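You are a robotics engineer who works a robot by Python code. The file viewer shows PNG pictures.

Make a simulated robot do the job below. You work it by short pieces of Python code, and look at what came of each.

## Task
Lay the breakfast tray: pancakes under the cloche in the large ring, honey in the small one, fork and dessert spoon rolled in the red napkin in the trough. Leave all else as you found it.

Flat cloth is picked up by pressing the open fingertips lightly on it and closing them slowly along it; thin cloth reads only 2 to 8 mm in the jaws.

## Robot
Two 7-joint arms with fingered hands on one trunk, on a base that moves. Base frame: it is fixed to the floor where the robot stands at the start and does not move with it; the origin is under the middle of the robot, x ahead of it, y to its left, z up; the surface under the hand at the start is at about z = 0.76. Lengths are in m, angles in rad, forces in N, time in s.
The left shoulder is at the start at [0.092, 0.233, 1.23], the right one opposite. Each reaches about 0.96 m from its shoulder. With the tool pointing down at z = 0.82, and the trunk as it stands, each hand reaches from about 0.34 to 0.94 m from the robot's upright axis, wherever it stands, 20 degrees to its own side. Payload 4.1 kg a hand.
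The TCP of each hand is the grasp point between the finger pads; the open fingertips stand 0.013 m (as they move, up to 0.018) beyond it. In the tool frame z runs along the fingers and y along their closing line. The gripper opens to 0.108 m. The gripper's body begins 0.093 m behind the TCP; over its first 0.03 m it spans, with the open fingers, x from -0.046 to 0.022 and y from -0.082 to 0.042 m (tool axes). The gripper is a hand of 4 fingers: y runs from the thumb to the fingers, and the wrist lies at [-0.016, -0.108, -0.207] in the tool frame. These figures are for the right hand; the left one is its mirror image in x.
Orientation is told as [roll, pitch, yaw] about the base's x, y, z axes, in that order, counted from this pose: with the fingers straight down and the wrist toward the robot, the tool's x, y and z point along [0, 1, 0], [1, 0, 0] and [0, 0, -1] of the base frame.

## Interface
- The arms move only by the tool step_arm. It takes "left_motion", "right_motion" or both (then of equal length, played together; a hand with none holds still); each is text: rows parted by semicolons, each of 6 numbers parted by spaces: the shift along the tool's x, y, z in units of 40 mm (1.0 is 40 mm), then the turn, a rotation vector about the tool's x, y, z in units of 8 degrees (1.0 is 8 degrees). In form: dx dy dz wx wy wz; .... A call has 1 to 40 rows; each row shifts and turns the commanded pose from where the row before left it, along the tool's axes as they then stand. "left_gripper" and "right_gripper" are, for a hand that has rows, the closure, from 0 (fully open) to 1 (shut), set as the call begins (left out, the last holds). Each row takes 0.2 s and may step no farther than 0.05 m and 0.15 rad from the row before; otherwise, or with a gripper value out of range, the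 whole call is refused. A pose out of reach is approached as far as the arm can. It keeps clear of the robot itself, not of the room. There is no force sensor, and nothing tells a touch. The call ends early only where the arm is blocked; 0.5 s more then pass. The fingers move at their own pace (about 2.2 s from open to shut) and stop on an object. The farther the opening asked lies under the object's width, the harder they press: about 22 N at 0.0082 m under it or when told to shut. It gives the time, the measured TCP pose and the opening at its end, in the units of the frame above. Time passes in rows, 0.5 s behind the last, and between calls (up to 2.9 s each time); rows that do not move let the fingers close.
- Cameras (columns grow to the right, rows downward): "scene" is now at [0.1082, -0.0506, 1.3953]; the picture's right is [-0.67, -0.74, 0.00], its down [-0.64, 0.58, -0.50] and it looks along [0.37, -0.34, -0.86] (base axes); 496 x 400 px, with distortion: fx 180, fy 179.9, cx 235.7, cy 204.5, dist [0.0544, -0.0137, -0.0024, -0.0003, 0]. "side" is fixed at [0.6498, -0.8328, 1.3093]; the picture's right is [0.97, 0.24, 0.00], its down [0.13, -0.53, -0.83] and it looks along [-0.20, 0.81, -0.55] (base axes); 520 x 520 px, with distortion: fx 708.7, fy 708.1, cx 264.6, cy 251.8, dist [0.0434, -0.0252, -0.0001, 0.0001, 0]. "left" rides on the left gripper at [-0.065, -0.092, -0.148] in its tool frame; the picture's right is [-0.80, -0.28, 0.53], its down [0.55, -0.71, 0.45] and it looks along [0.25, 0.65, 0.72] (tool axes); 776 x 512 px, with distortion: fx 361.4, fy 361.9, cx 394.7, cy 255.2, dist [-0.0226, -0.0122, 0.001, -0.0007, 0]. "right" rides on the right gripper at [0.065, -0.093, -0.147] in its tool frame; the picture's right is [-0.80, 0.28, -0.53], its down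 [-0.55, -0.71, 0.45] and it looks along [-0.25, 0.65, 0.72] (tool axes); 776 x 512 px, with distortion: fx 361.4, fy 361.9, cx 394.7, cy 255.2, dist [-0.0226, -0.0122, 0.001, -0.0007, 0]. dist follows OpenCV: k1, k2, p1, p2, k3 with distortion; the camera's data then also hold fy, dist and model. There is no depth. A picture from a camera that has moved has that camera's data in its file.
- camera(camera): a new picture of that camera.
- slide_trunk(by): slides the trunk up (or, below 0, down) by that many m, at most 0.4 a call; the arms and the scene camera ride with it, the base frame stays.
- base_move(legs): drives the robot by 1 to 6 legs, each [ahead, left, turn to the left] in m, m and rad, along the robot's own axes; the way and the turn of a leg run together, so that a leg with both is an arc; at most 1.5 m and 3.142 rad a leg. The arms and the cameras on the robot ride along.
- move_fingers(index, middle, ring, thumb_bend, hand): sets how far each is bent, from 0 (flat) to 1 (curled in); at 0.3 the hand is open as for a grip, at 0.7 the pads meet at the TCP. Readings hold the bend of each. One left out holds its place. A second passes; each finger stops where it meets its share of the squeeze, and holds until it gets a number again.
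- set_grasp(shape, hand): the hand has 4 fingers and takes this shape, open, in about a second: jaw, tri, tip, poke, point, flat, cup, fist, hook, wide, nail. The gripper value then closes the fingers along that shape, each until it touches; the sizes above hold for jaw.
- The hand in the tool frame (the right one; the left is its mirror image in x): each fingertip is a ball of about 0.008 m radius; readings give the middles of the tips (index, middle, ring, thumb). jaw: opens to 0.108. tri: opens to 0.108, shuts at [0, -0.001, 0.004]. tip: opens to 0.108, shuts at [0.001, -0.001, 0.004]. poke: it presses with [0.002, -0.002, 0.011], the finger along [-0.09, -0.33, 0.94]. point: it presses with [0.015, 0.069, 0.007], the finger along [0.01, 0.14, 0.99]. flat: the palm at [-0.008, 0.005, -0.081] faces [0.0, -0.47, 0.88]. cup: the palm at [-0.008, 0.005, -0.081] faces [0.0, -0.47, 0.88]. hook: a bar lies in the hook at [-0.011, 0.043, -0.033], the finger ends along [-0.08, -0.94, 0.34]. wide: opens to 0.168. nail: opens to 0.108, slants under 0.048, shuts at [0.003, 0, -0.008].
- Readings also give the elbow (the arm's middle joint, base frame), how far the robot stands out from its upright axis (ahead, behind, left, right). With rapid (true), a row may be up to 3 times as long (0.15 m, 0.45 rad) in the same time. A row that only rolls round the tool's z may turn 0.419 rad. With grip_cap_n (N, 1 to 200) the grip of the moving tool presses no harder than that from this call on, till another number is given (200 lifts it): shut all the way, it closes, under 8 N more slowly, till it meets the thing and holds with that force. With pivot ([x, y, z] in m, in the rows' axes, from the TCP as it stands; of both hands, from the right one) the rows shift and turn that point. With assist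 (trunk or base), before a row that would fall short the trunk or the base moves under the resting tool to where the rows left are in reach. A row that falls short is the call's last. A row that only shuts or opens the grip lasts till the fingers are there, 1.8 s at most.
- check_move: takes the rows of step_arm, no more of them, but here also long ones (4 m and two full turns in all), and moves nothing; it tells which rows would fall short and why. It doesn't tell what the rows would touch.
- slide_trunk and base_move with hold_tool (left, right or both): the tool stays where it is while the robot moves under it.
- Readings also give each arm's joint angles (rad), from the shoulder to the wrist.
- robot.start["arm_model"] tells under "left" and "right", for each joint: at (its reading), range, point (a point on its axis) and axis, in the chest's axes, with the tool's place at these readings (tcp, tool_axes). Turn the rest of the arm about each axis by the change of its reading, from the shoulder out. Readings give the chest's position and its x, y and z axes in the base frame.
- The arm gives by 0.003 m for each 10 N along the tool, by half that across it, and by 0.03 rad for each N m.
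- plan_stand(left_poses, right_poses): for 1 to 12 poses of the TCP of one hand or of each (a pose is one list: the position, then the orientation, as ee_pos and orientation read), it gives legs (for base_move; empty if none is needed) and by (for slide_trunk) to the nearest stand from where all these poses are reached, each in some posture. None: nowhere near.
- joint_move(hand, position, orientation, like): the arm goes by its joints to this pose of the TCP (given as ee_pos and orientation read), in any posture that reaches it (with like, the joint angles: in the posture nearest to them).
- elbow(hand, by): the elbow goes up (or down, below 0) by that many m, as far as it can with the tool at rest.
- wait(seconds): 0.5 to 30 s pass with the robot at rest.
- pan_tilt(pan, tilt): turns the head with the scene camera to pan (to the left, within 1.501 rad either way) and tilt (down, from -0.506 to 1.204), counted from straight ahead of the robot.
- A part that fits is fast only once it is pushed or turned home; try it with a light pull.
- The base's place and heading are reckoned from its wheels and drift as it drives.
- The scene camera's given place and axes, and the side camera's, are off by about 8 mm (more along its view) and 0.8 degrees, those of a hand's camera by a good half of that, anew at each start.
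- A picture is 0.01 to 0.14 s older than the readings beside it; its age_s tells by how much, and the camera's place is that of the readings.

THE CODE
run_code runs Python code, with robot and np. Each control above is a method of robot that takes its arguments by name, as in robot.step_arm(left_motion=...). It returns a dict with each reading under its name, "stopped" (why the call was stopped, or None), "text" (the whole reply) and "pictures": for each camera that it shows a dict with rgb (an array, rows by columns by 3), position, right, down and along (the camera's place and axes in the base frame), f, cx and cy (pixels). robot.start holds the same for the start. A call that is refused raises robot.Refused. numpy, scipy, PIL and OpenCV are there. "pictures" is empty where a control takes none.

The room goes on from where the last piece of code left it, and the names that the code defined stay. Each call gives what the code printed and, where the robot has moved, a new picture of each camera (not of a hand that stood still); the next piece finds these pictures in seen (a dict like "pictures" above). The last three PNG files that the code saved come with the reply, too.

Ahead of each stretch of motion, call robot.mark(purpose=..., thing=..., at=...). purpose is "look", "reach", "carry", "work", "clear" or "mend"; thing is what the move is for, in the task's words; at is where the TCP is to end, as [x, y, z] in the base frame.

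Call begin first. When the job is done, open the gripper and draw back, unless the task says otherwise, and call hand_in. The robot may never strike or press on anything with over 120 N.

Request:
begin()

```text
The code runs in /workdir/runs/start0.
t: 0.0
left_ee_pos: [0.6851, -0.0142, 0.9858]
left_orientation: [0.002, 0.002, -0.001]
left_gripper_width: 0.1078
left_shape: jaw
left_bend: [0.3, 0.3, 0.3, 0.3]
left_fingertips: [[-0.0092, 0.0611, 0.0033], [0.01, 0.0618, 0.0043], [0.0278, 0.0616, 0.0016], [0.0064, -0.0609, 0.0022]]
left_joint angles: [1.504, 0.592, -1.29, 1.475, -2.157, 1.319, -1.876]
left_elbow: [0.4684, 0.3162, 1.236]
right_ee_pos: [0.3792, -0.4454, 0.8842]
right_orientation: [-0.002, 0.002, 0.001]
right_gripper_width: 0.1072
right_shape: jaw
right_bend: [0.3, 0.3, 0.3, 0.3]
right_fingertips: [[0.0077, 0.0616, 0.0044], [-0.0098, 0.0622, 0.0038], [-0.0286, 0.0625, 0.0006], [-0.0066, -0.061, 0.0028]]
right_joint angles: [-0.52, 1.023, 0.162, 2.515, 0.649, -1.173, 0.613]
right_elbow: [-0.0549, -0.5614, 1.0395]
trunk travel left (down, up): [-0.717, 0.223]
robot x, y, heading: [-0.0031, 0.0008, -0.0]
stands out: [0.767, 0.289, 0.381, 0.648]
chest position: [0.0032, -0.0028, 1.2096]
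chest axes: [[1.0, 0.0, -0.003], [0.0, 1.0, 0.0016], [0.003, -0.0016, 1.0]]
head pan, tilt: [-0.731, 1.038]
at 0 s; pictures: scene, right, left, side
```

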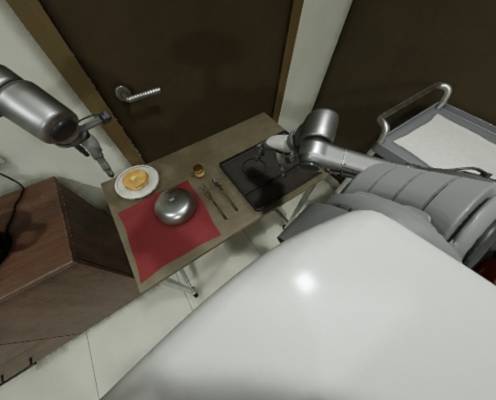

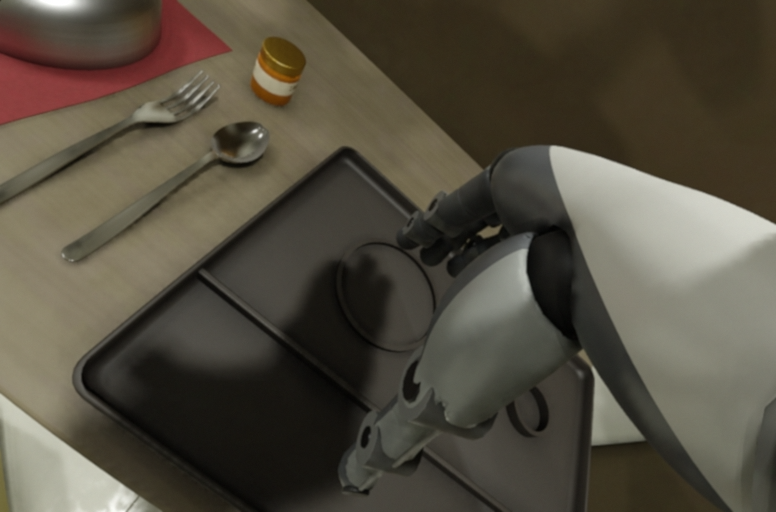

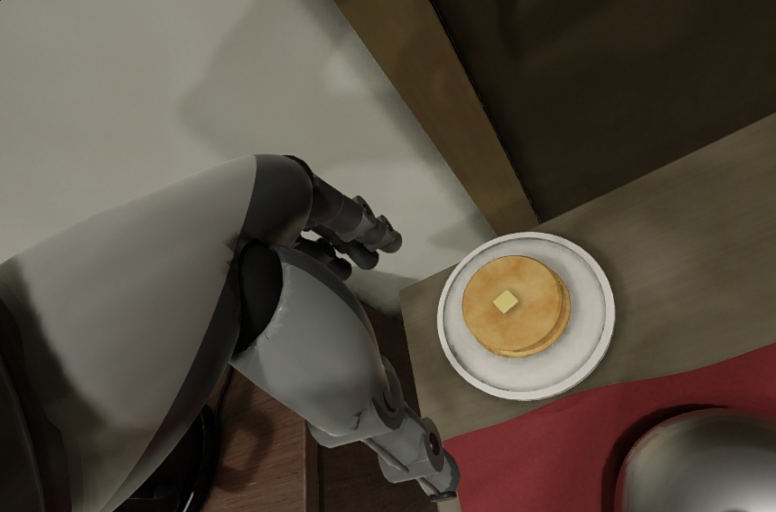

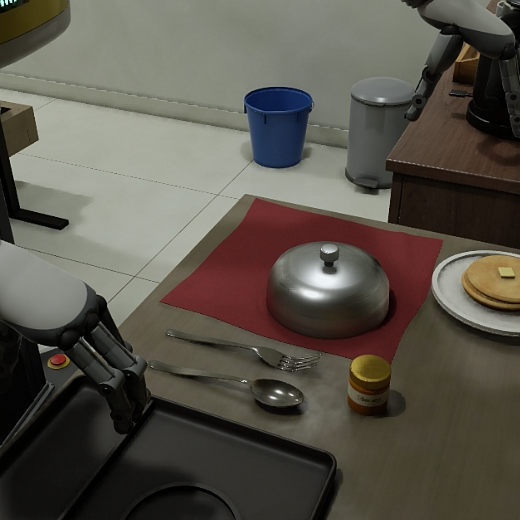

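```python
import numpy as np, cv2, json
from PIL import Image
S=robot.start
print(S.keys())
for k,v in S['pictures'].items():
    print(k,{a:(b if a!='rgb' else b.shape) for a,b in v.items()})
print(S['arm_model'])
def save(img,name,scale=1,crop=None):
    im=img
    if crop: im=im[crop[1]:crop[3],crop[0]:crop[2]]
    im=cv2.resize(im,None,fx=scale,fy=scale,interpolation=cv2.INTER_CUBIC)
    Image.fromarray(im).save(name)
P0=S['pictures']
save(P0['scene']['rgb'],'a.png',5,(90,90,350,310))
save(P0['side']['rgb'],'b.png',2.4)
save(P0['right']['rgb'],'c.png',2)
```

```text
dict_keys(['stopped', 'text', 't', 'left_ee_pos', 'left_orientation', 'left_gripper_width', 'left_shape', 'left_bend', 'left_fingertips', 'left_joint angles', 'left_elbow', 'right_ee_pos', 'right_orientation', 'right_gripper_width', 'right_shape', 'right_bend', 'right_fingertips', 'right_joint angles', 'right_elbow', 'trunk travel left (down, up)', 'robot x, y, heading', 'stands out', 'chest position', 'chest axes', 'head pan, tilt', 'pictures', 'arm_model'])
scene {'position': array([ 0.1082, -0.0506,  1.3953]), 'right': array([-0.6674, -0.7447,  0.0008]), 'down': array([-0.6435,  0.5762, -0.5039]), 'along': array([ 0.3748, -0.3369, -0.8637]), 'f': 180.0, 'cx': 235.7, 'cy': 204.5, 'fy': 179.9, 'dist': array([ 0.0544, -0.0137, -0.0024, -0.0003,  0.    ]), 'model': 'radial', 'age_s': 0.055, 'rgb': (400, 496, 3)}
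right {'position': array([ 0.2868, -0.3805,  1.0309]), 'right': array([ 0.2847, -0.7976,  0.5318]), 'down': array([-0.7057, -0.5498, -0.4467]), 'along': array([ 0.6487, -0.2482, -0.7195]), 'f': 361.4, 'cx': 394.7, 'cy': 255.2, 'fy': 361.9, 'dist': array([-0.0226, -0.0122,  0.001 , -0.0007,  0.    ]), 'model': 'radial', 'age_s': 0.052, 'rgb': (512, 776, 3)}
left {'position': array([ 0.5914, -0.081 ,  1.1324]), 'right': array([-0.2845, -0.7965, -0.5334]), 'down': array([-0.7057,  0.5506, -0.4459]), 'along': array([ 0.6488,  0.2495, -0.7188]), 'f': 361.4, 'cx': 394.7, 'cy': 255.2, 'fy': 361.9, 'dist': array([-0.0226, -0.0122,  0.001 , -0.0007,  0.    ]), 'model': 'radial', 'age_s': 0.043, 'rgb': (512, 776, 3)}
side {'position': array([ 0.6498, -0.8328,  1.3093]), 'right': array([0.9698, 0.2439, 0.    ]), 'down': array([ 0.1344, -0.5343, -0.8346]), 'along': array([-0.2035,  0.8094, -0.5509]), 'f': 708.7, 'cx': 264.6, 'cy': 251.8, 'fy': 708.1, 'dist': array([ 0.0434, -0.0252, -0.0001,  0.0001,  0.    ]), 'model': 'radial', 'age_s': 0.091, 'rgb': (520, 520, 3)}
{'left': {'at': [1.50395, 0.59149, -1.2891, 1.4755, -2.15775, 1.3186, -1.8771], 'range': [[-1.15192, 2.96706], [-0.40143, 2.56563], [-2.56563, 2.56563], [0.03491, 2.51327], [-2.86234, 2.86234], [-2.00713, 2.00713], [-3.00197, 3.00197]], 'point': [[0.0663, 0.1676, 0.0002], [0.088, 0.2353, 0.0196], [0.1978, 0.269, 0.0226], [0.4631, 0.3175, 0.0289], [0.5328, 0.232, 0.0278], [0.5695, 0.005, -0.0142], [0.6028, 0.0049, -0.058]], 'axis': [[0.0009, -0.9558, -0.294], [0.0639, -0.2933, 0.9539], [-0.9556, -0.2935, -0.0263], [0.0186, 0.0288, -0.9994], [-0.3836, 0.9233, 0.0195], [0.7584, 0.3029, 0.5771], [-0.606, 0.0016, 0.7955]], 'slides': [False, False, False, False, False, False, False], 'tcp': [0.6788, -0.0116, -0.2206], 'tool_axes':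 [[-0.0002, 1.0, -0.0022], [1.0, 0.0002, 0.0052], [0.0052, -0.0022, -1.0]]}, 'right': {'at': [-0.51958, 1.02259, 0.16319, 2.51537, 0.64874, -1.17216, 0.61313], 'range': [[-1.15192, 2.96706], [-0.40143, 2.56563], [-2.56563, 2.56563], [0.03491, 2.51327], [-2.86234, 2.86234], [-2.00713, 2.00713], [-3.00197, 3.00197]], 'point': [[0.0663, -0.1637, 0.0008], [0.0555, -0.2364, 0.0036], [0.0129, -0.3312, -0.0454], [-0.0578, -0.5596, -0.1704], [0.0467, -0.5248, -0.1715], [0.264, -0.4588, -0.1158], [0.2973, -0.4589, -0.1596]], 'axis': [[-0.0009, -0.9549, 0.2971], [-0.8695, 0.1475, 0.4715], [-0.3712, -0.8249, -0.4264], [0.1805, -0.5145, 0.8383], [0.8346, 0.5311, 0.1463], [0.4582, -0.8167, 0.3506], [0.6057, -0.0018, -0.7957]], 'slides': [False, False, False, False, False, False, False], 'tcp': [0.3732, -0.4431, -0.3223], 'tool_axes': [[-0.0005, 1.0, -0.0026], [1.0, 0.0005, 0.0048], [0.0048, -0.0026, -1.0]]}}
at 0 s; pictures: a.png, b.png, c.png
```

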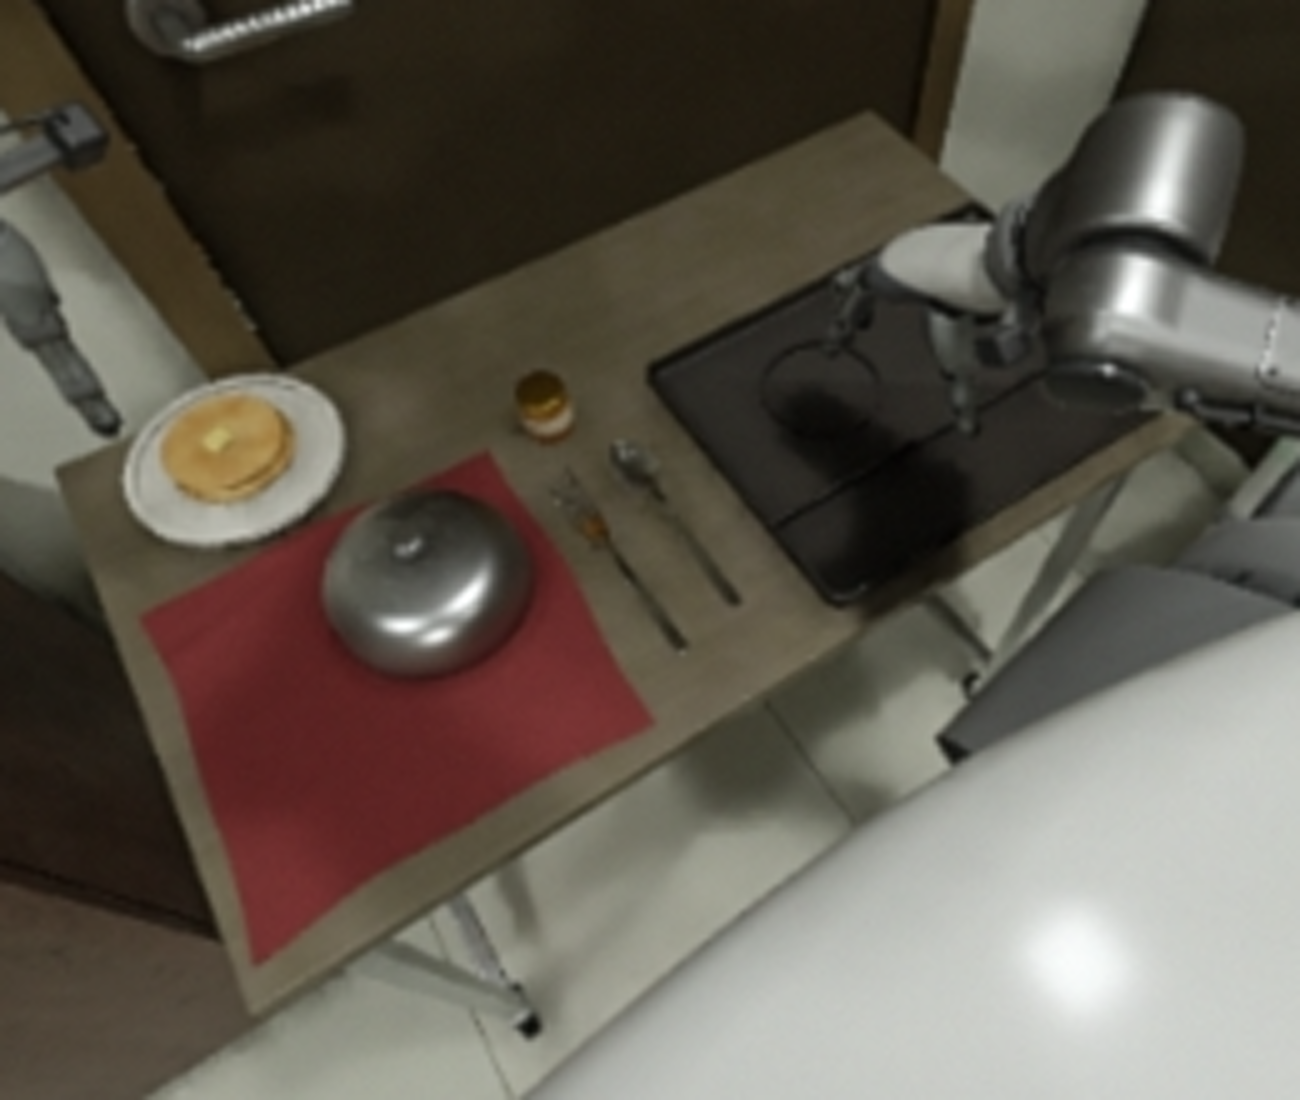

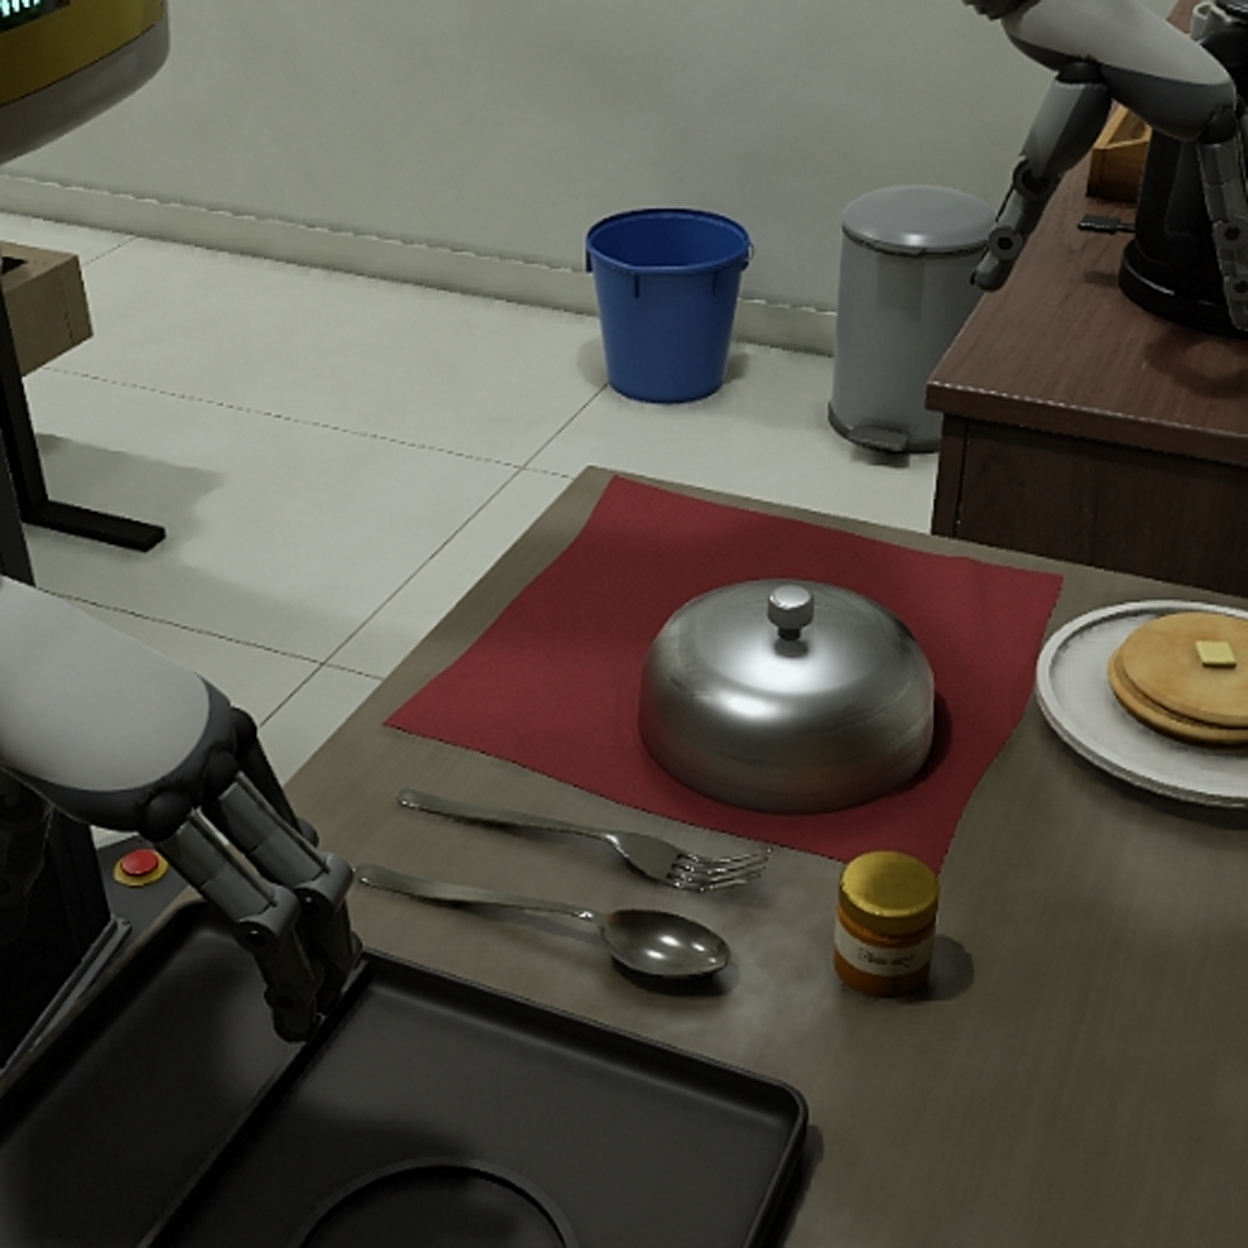

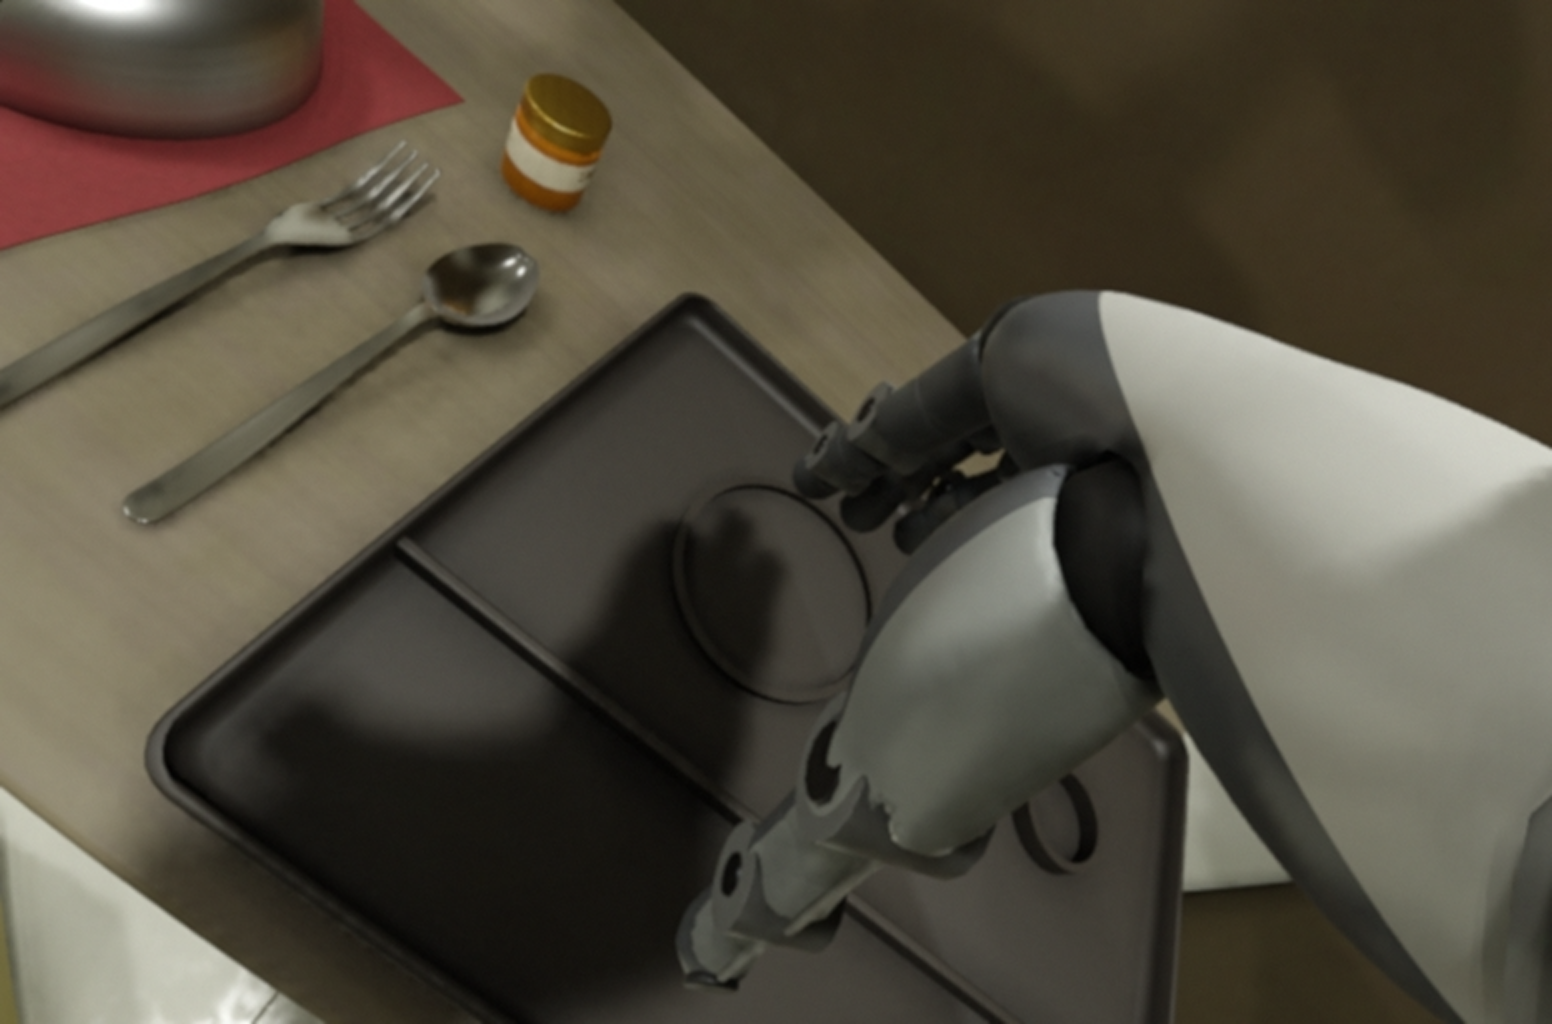

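```python
from scipy.spatial.transform import Rotation as Rot
from scipy.optimize import least_squares
def Kd(c): return np.array([[c['f'],0,c['cx']],[0,c['fy'],c['cy']],[0,0,1.]]),np.array(c['dist'],float)
def Rc(c):
    M=np.array([c['right'],c['down'],c['along']],float)
    U,_,V=np.linalg.svd(M); return U@V
def proj(c,X):
    X=np.atleast_2d(np.array(X,float)); Y=(X-c['position'])@Rc(c).T
    x=Y[:,0]/Y[:,2]; y=Y[:,1]/Y[:,2]; k1,k2,p1,p2,k3=c['dist']; r2=x*x+y*y
    rad=1+k1*r2+k2*r2**2+k3*r2**3
    xd=x*rad+2*p1*x*y+p2*(r2+2*x*x); yd=y*rad+p1*(r2+2*y*y)+2*p2*x*y
    return np.stack([c['f']*xd+c['cx'],c['fy']*yd+c['cy']],1)
def ray(c,uv):
    K,d=Kd(c); p=cv2.undistortPointsIter(np.array(uv,float).reshape(-1,1,2),K,d,None,None,(cv2.TERM_CRITERIA_COUNT|cv2.TERM_CRITERIA_EPS,50,1e-10)).reshape(-1,2)
    v=np.c_[p,np.ones(len(p))]@Rc(c); return v/np.linalg.norm(v,axis=1)[:,None]
def onz(c,uv,z):
    v=ray(c,uv); t=(z-c['position'][2])/v[:,2]; return c['position']+v*t[:,None]
def tri(obs):
    A=np.zeros((3,3));b=np.zeros(3)
    for c,uv in obs:
        v=ray(c,uv)[0]; M=np.eye(3)-np.outer(v,v); A+=M; b+=M@c['position']
    X=np.linalg.solve(A,b)
    return X,[np.round(proj(c,X)[0]-uv,1) for c,uv in obs]
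def ortho(c,z,xr=(0.15,0.85),yr=(-0.8,0.25),res=0.001,grid=0.05,gain=1.0):
    xs=np.arange(xr[1],xr[0],-res); ys=np.arange(yr[1],yr[0],-res)
    YY,XX=np.meshgrid(ys,xs); X=np.stack([XX.ravel(),YY.ravel(),np.full(XX.size,z)],1)
    uv=proj(c,X); Y=(X-c['position'])@Rc(c).T
    bad=(Y[:,2]<0.02)|(np.hypot(Y[:,0],Y[:,1])>1.8*Y[:,2]); uv[bad]=-100
    im=cv2.remap(c['rgb'],uv[:,0].reshape(XX.shape).astype(np.float32),uv[:,1].reshape(XX.shape).astype(np.float32),cv2.INTER_CUBIC)
    im=np.clip(im.astype(float)*gain,0,255).astype(np.uint8)
    if grid:
        ov=im.copy()
        for x in np.arange(np.ceil(xr[0]/grid)*grid,xr[1],grid):
            r=int(round((xr[1]-x)/res)); cv2.line(ov,(0,r),(im.shape[1],r),(0,255,255),1); cv2.putText(im,'%.2f'%x,(2,r-2),0,0.4,(255,255,0),1);cv2.putText(ov,'%.2f'%x,(2,r-2),0,0.4,(255,255,0),1)
        for y in np.arange(np.ceil(yr[0]/grid)*grid,yr[1],grid):
            q=int(round((yr[1]-y)/res)); cv2.line(ov,(q,0),(q,im.shape[0]),(0,255,255),1); cv2.putText(im,'%.2f'%y,(q+2,12),0,0.4,(255,255,0),1);cv2.putText(ov,'%.2f'%y,(q+2,12),0,0.4,(255,255,0),1)
        im=cv2.addWeighted(im,0.75,ov,0.25,0)
    return im
np.set_printoptions(precision=4,suppress=True,linewidth=150)
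sc,sd,rr,ll=P0['scene'],P0['side'],P0['right'],P0['left']
def S5(u,v): return np.array([90+(u+.5)/5-.5,90+(v+.5)/5-.5])
def D(u,v,s=2.4): return np.array([(u+.5)/s-.5,(v+.5)/s-.5])
print('napkin far right',tri([(sc,S5(490,450)),(rr,D(464,100,2))]))
print('napkin near right',tri([(sc,S5(655,720)),(sd,D(384,723))]))
print('napkin near left',tri([(sc,S5(253,966)),(sd,D(614,476))]))
print('napkin far left',tri([(sc,S5(141,615)),(sd,D(1063,576)),(ll,np.array([443,440]))]))
print('spoon end',tri([(sc,S5(738,603)),(sd,D(358,874)),(rr,D(130,514,2))]))
print('spoon end',tri([(sd,D(358,874)),(rr,D(130,514,2))]))
print('honey top',tri([(sc,S5(541,392)),(sd,D(888,883)),(rr,D(568,107,2))]))
print('honey top',tri([(sd,D(888,883)),(rr,D(568,107,2))]))
print('knob top',tri([(sc,S5(408,545)),(sd,D(790,597))]))
print('butter',tri([(sc,S5(217,439)),(sd,D(1216,652)),(ll,np.array([505.5,301]))]))
print('butter',tri([(sd,D(1216,652)),(ll,np.array([505.5,301]))]))
print('divider',tri([(sd,D(365,960)),(rr,D(402,541,2))]))
Image.fromarray(ortho(sc,0.76,gain=1.4)).save('a.png')
Image.fromarray(np.maximum(ortho(rr,0.76),ortho(ll,0.76))).save('b.png')
Image.fromarray(ortho(sd,0.76,gain=1.4)).save('c.png')
```

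```text
napkin far right (array([ 0.6135, -0.2235,  0.7762]), [array([-0.3, -1.2]), array([-4.5,  2.7])])
napkin near right (array([ 0.3367, -0.1692,  0.7555]), [array([-2.1, -0.7]), array([-6.2,  2.2])])
napkin near left (array([0.3844, 0.1325, 0.7474]), [array([-2.6, -0.9]), array([-4.6,  2.7])])
napkin far left (array([0.6837, 0.077 , 0.7479]), [array([-2.6, -0.9]), array([-3.7,  3.2]), array([2.3, 0.2])])
spoon end (array([ 0.3682, -0.2782,  0.7597]), [array([-2.6, -0.3]), array([-5.3, -2.8]), array([ 9.3, 10.5])])
spoon end (array([ 0.372 , -0.2684,  0.7503]), [array([ 1.8, -1.8]), array([1.3, 4.2])])
honey top (array([ 0.6166, -0.2776,  0.807 ]), [array([-2. , -1.2]), array([-5.1, -1.5]), array([1.2, 8.2])])
honey top (array([ 0.6227, -0.2737,  0.8068]), [array([ 1.2, -2.9]), array([0.7, 3.6])])
knob top (array([ 0.5419, -0.108 ,  0.8272]), [array([-2.2, -1.1]), array([-5.8,  3.8])])
butter (array([ 0.7613, -0.0528,  0.7929]), [array([-1.4, -1.3]), array([-4. ,  3.7]), array([-0.8,  1.2])])
butter (array([ 0.7623, -0.054 ,  0.7984]), [array([-2.2,  0.8]), array([-2. , -2.2])])
divider (array([ 0.4048, -0.3405,  0.7694]), [array([ 0.8, -0.7]), array([0.3, 1.4])])
at 0 s; pictures: a.png, b.png, c.png
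```

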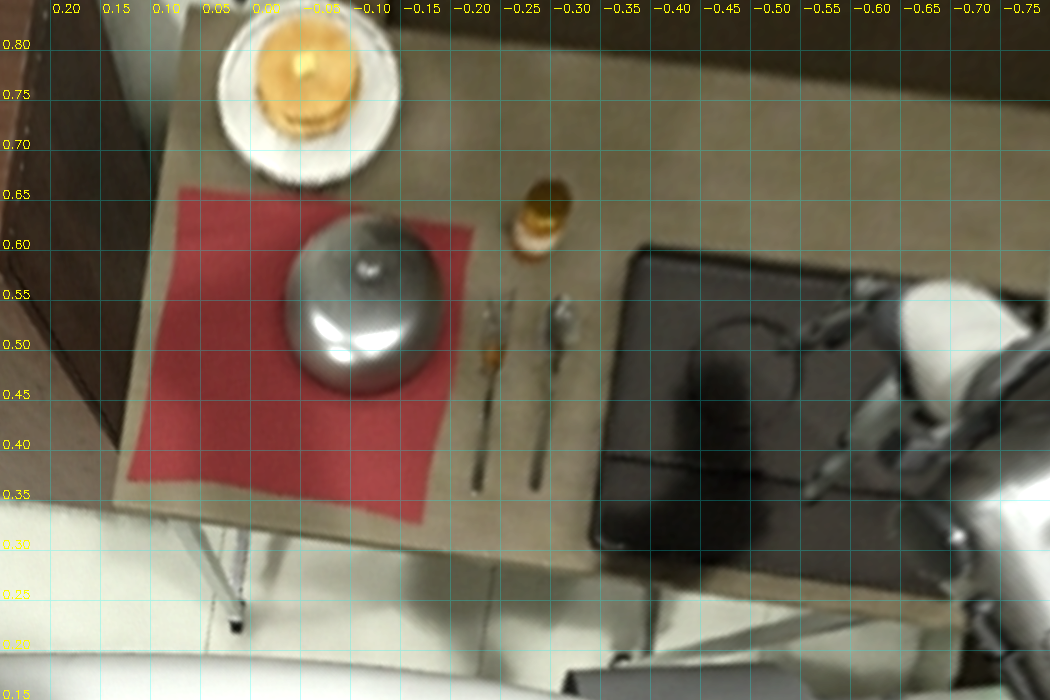

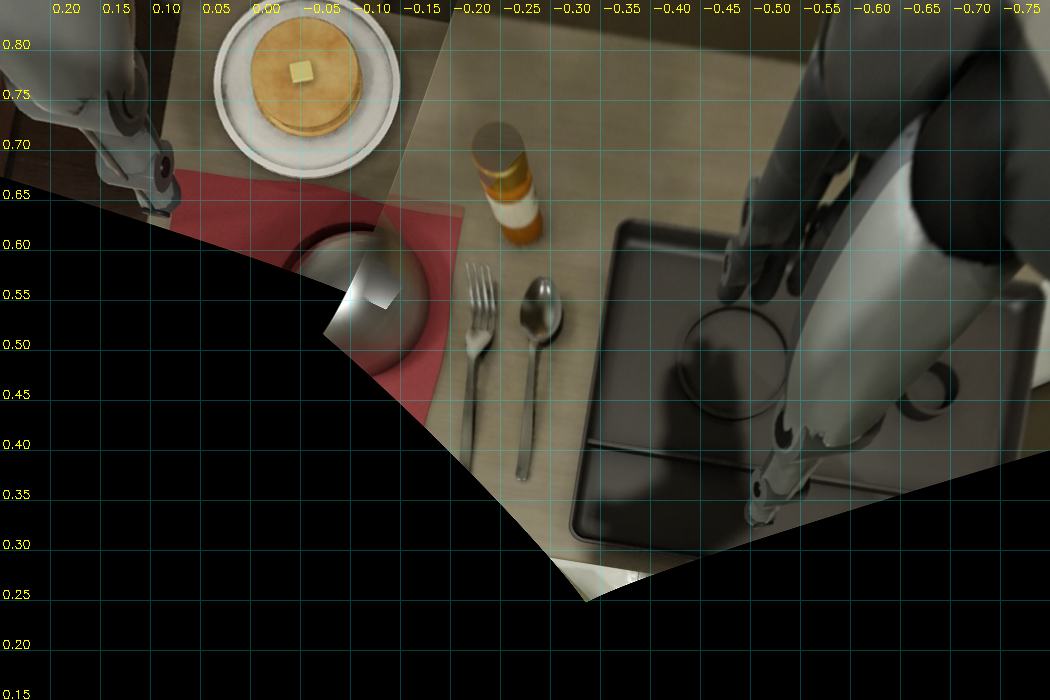

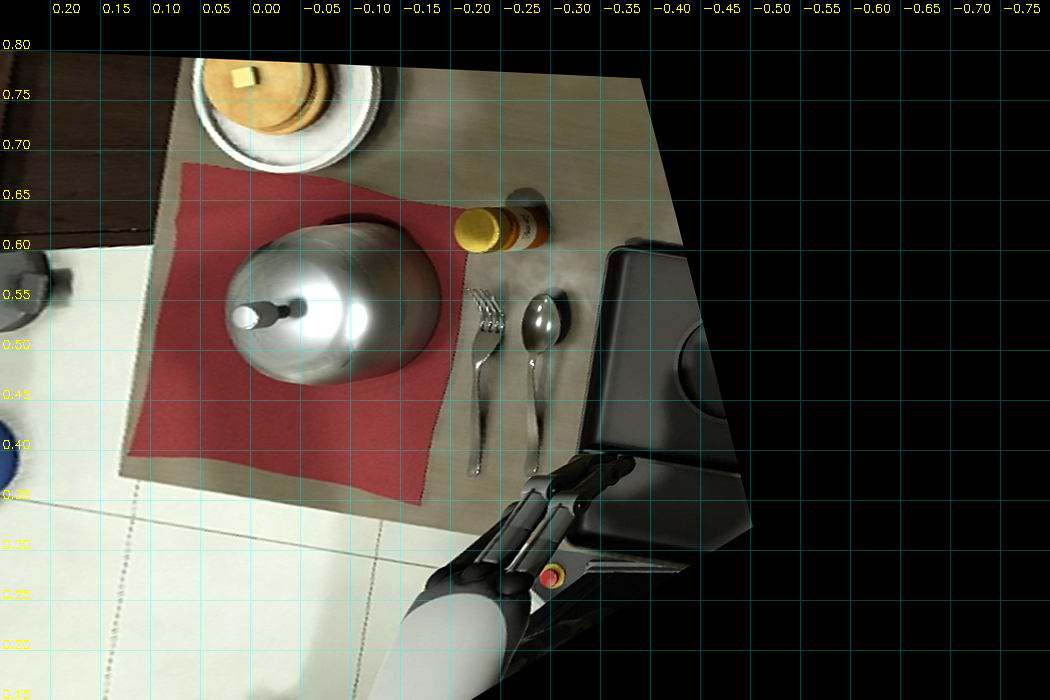

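```python
save(sd['rgb'],'a.png',10,(415,235,520,350))
save(ll['rgb'],'b.png',5,(420,215,640,420))
save(sd['rgb'],'c.png',7,(250,225,420,430))
```

```text
at 0 s; pictures: a.png, b.png, c.png
```

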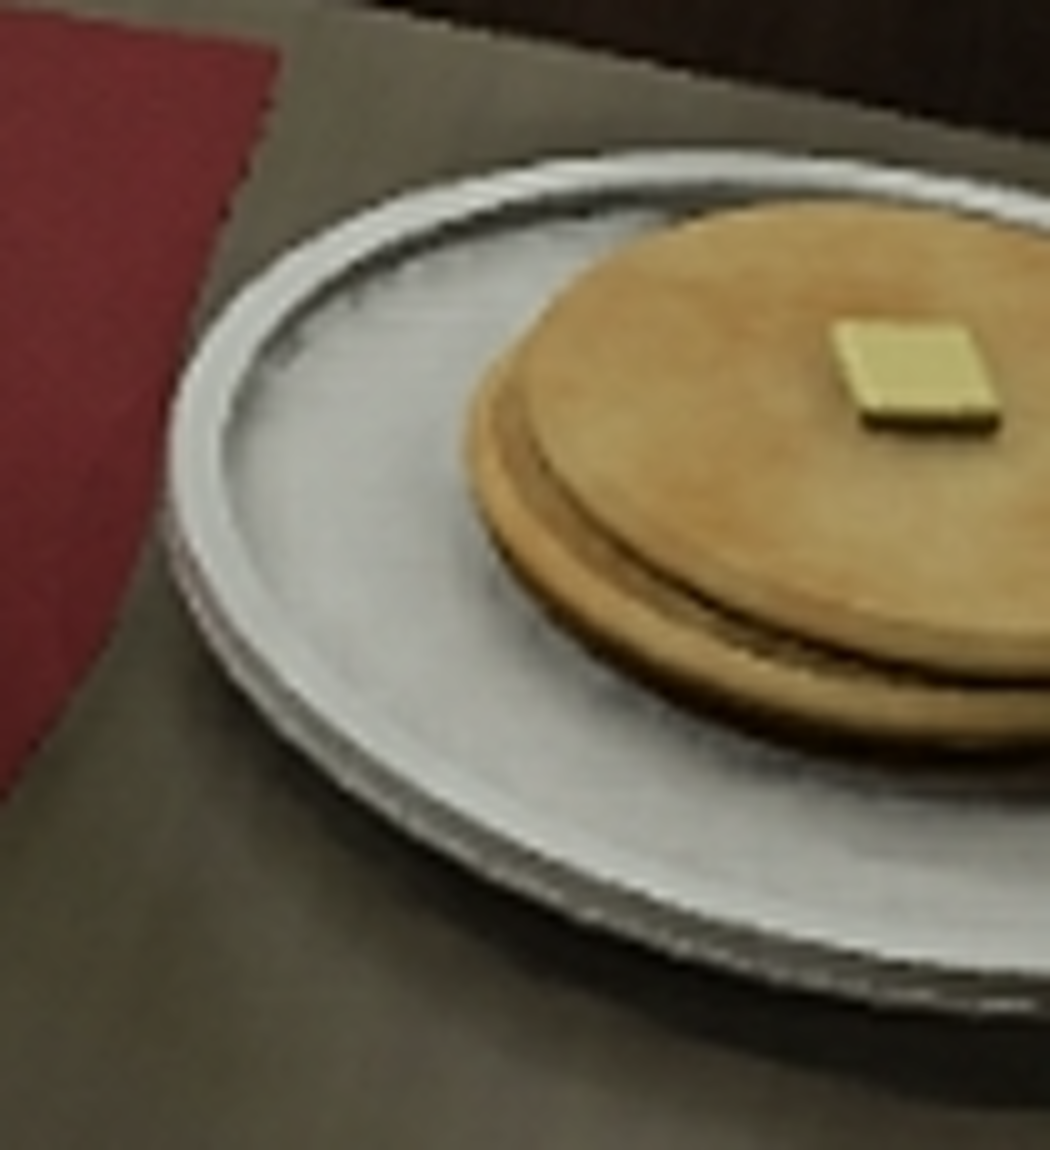

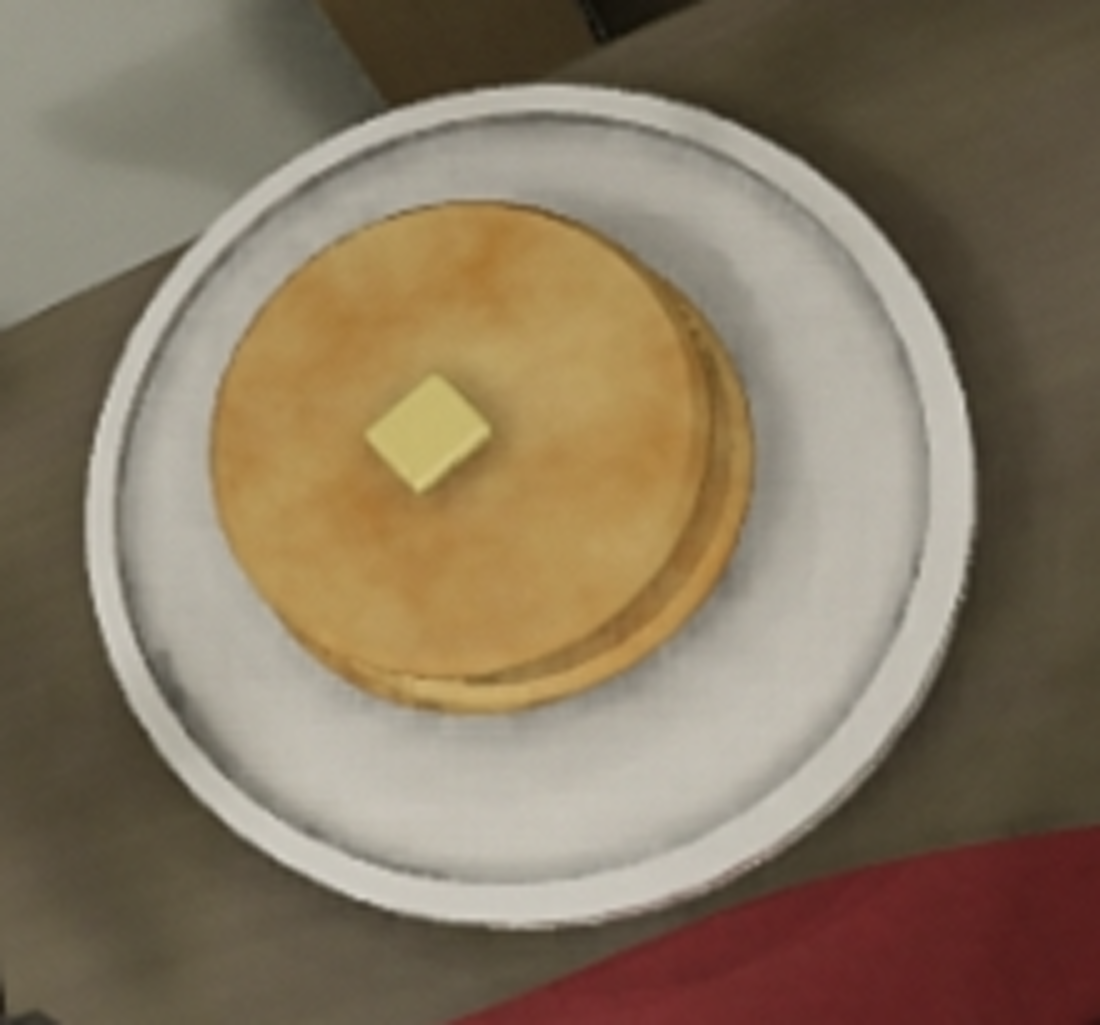

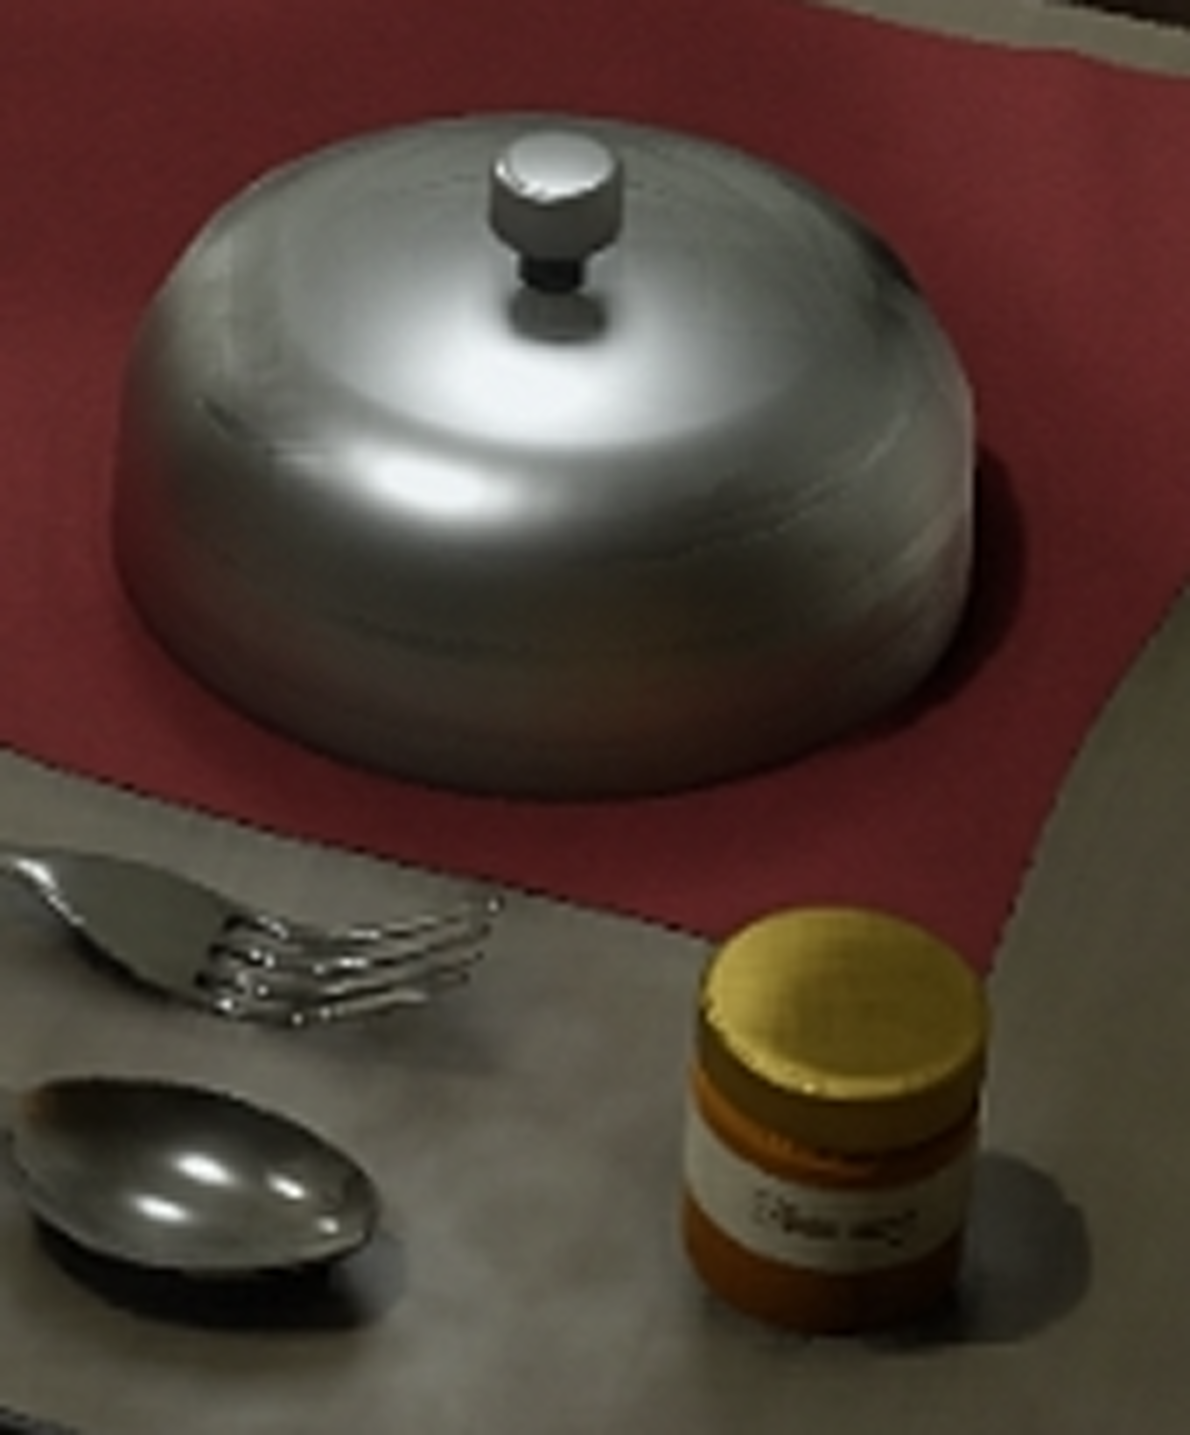

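```python
def avg(cam,n=4):
    ps=[robot.camera(camera=cam)['pictures'][cam] for i in range(n)]
    c=dict(ps[-1]); c['rgb']=np.clip(np.mean([p['rgb'].astype(float) for p in ps],0)+.5,0,255).astype(np.uint8); c['name']=cam
    return c
A0={k:avg(k) for k in ['scene','side','left','right']}
for k in A0: print(k,A0[k]['position'],A0[k]['along'])
def tiles(items,name,h=12,s=12,cols=4,gain=1.3):
    T=[]
    for c,uv,lab in items:
        u,v=int(round(uv[0])),int(round(uv[1]))
        im=cv2.copyMakeBorder(c['rgb'],h+50,h+50,h+50,h+50,cv2.BORDER_CONSTANT)[v+50:v+50+2*h+1,u+50:u+50+2*h+1]
        im=cv2.resize(im,None,fx=s,fy=s,interpolation=cv2.INTER_CUBIC); im=np.clip(im*gain,0,255).astype(np.uint8)
        p=(int((uv[0]-u+h+.5)*s),int((uv[1]-v+h+.5)*s))
        cv2.drawMarker(im,p,(0,255,0),cv2.MARKER_CROSS,12,1)
        cv2.putText(im,'%s %.1f,%.1f'%(lab,uv[0],uv[1]),(3,14),0,0.45,(255,255,0),1); cv2.rectangle(im,(0,0),(im.shape[1]-1,im.shape[0]-1),(255,255,255),1)
        T.append(im)
    while len(T)%cols: T.append(np.zeros_like(T[0]))
    Image.fromarray(np.vstack([np.hstack(T[i:i+cols]) for i in range(0,len(T),cols)])).save(name)
sc,sd,rr,ll=A0['scene'],A0['side'],A0['right'],A0['left']
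F={'nFR':{'scene':S5(490,450),'right':D(464,100,2)},
'nNR':{'scene':S5(655,720),'side':D(384,723)},
'nNL':{'scene':S5(253,966),'side':D(614,476)},
'nFL':{'scene':S5(141,615),'side':D(1063,576),'left':np.array([443,440.])},
'tNL':{'scene':S5(252,1016),'side':D(587,466)},
'tFL':{'scene':S5(55,468),'left':np.array([400,289.])},
'spE':{'scene':S5(738,603),'side':D(358,874),'right':D(130,514,2)},
'hon':{'scene':S5(541,392),'side':D(888,883),'right':D(568,107,2)},
'knob':{'scene':S5(408,545),'side':D(790,597)},
'but':{'scene':S5(217,439),'side':D(1216,652),'left':np.array([505.2,301])},
'div':{'scene':S5(776,524),'side':D(365,960),'right':D(402,541,2)},
'tine':{'side':D(770,850),'right':D(405,143,2)},
'spT':{'side':D(730,955),'right':D(535,256,2)},
'fkE':{'scene':S5(686,651),'side':D(398,797)},
}
it=[(A0[k],uv,n+' '+k) for n,d in F.items() for k,uv in d.items()]
tiles(it[:16],'a.png');tiles(it[16:],'b.png')
```

```text
scene [ 0.1082 -0.0506  1.3953] [ 0.3748 -0.3369 -0.8637]
side [ 0.6498 -0.8328  1.3093] [-0.2035  0.8094 -0.5509]
left [ 0.5914 -0.081   1.1324] [ 0.6488  0.2495 -0.7188]
right [ 0.2868 -0.3805  1.0309] [ 0.6487 -0.2482 -0.7195]
at 0 s; pictures: a.png, b.png
```

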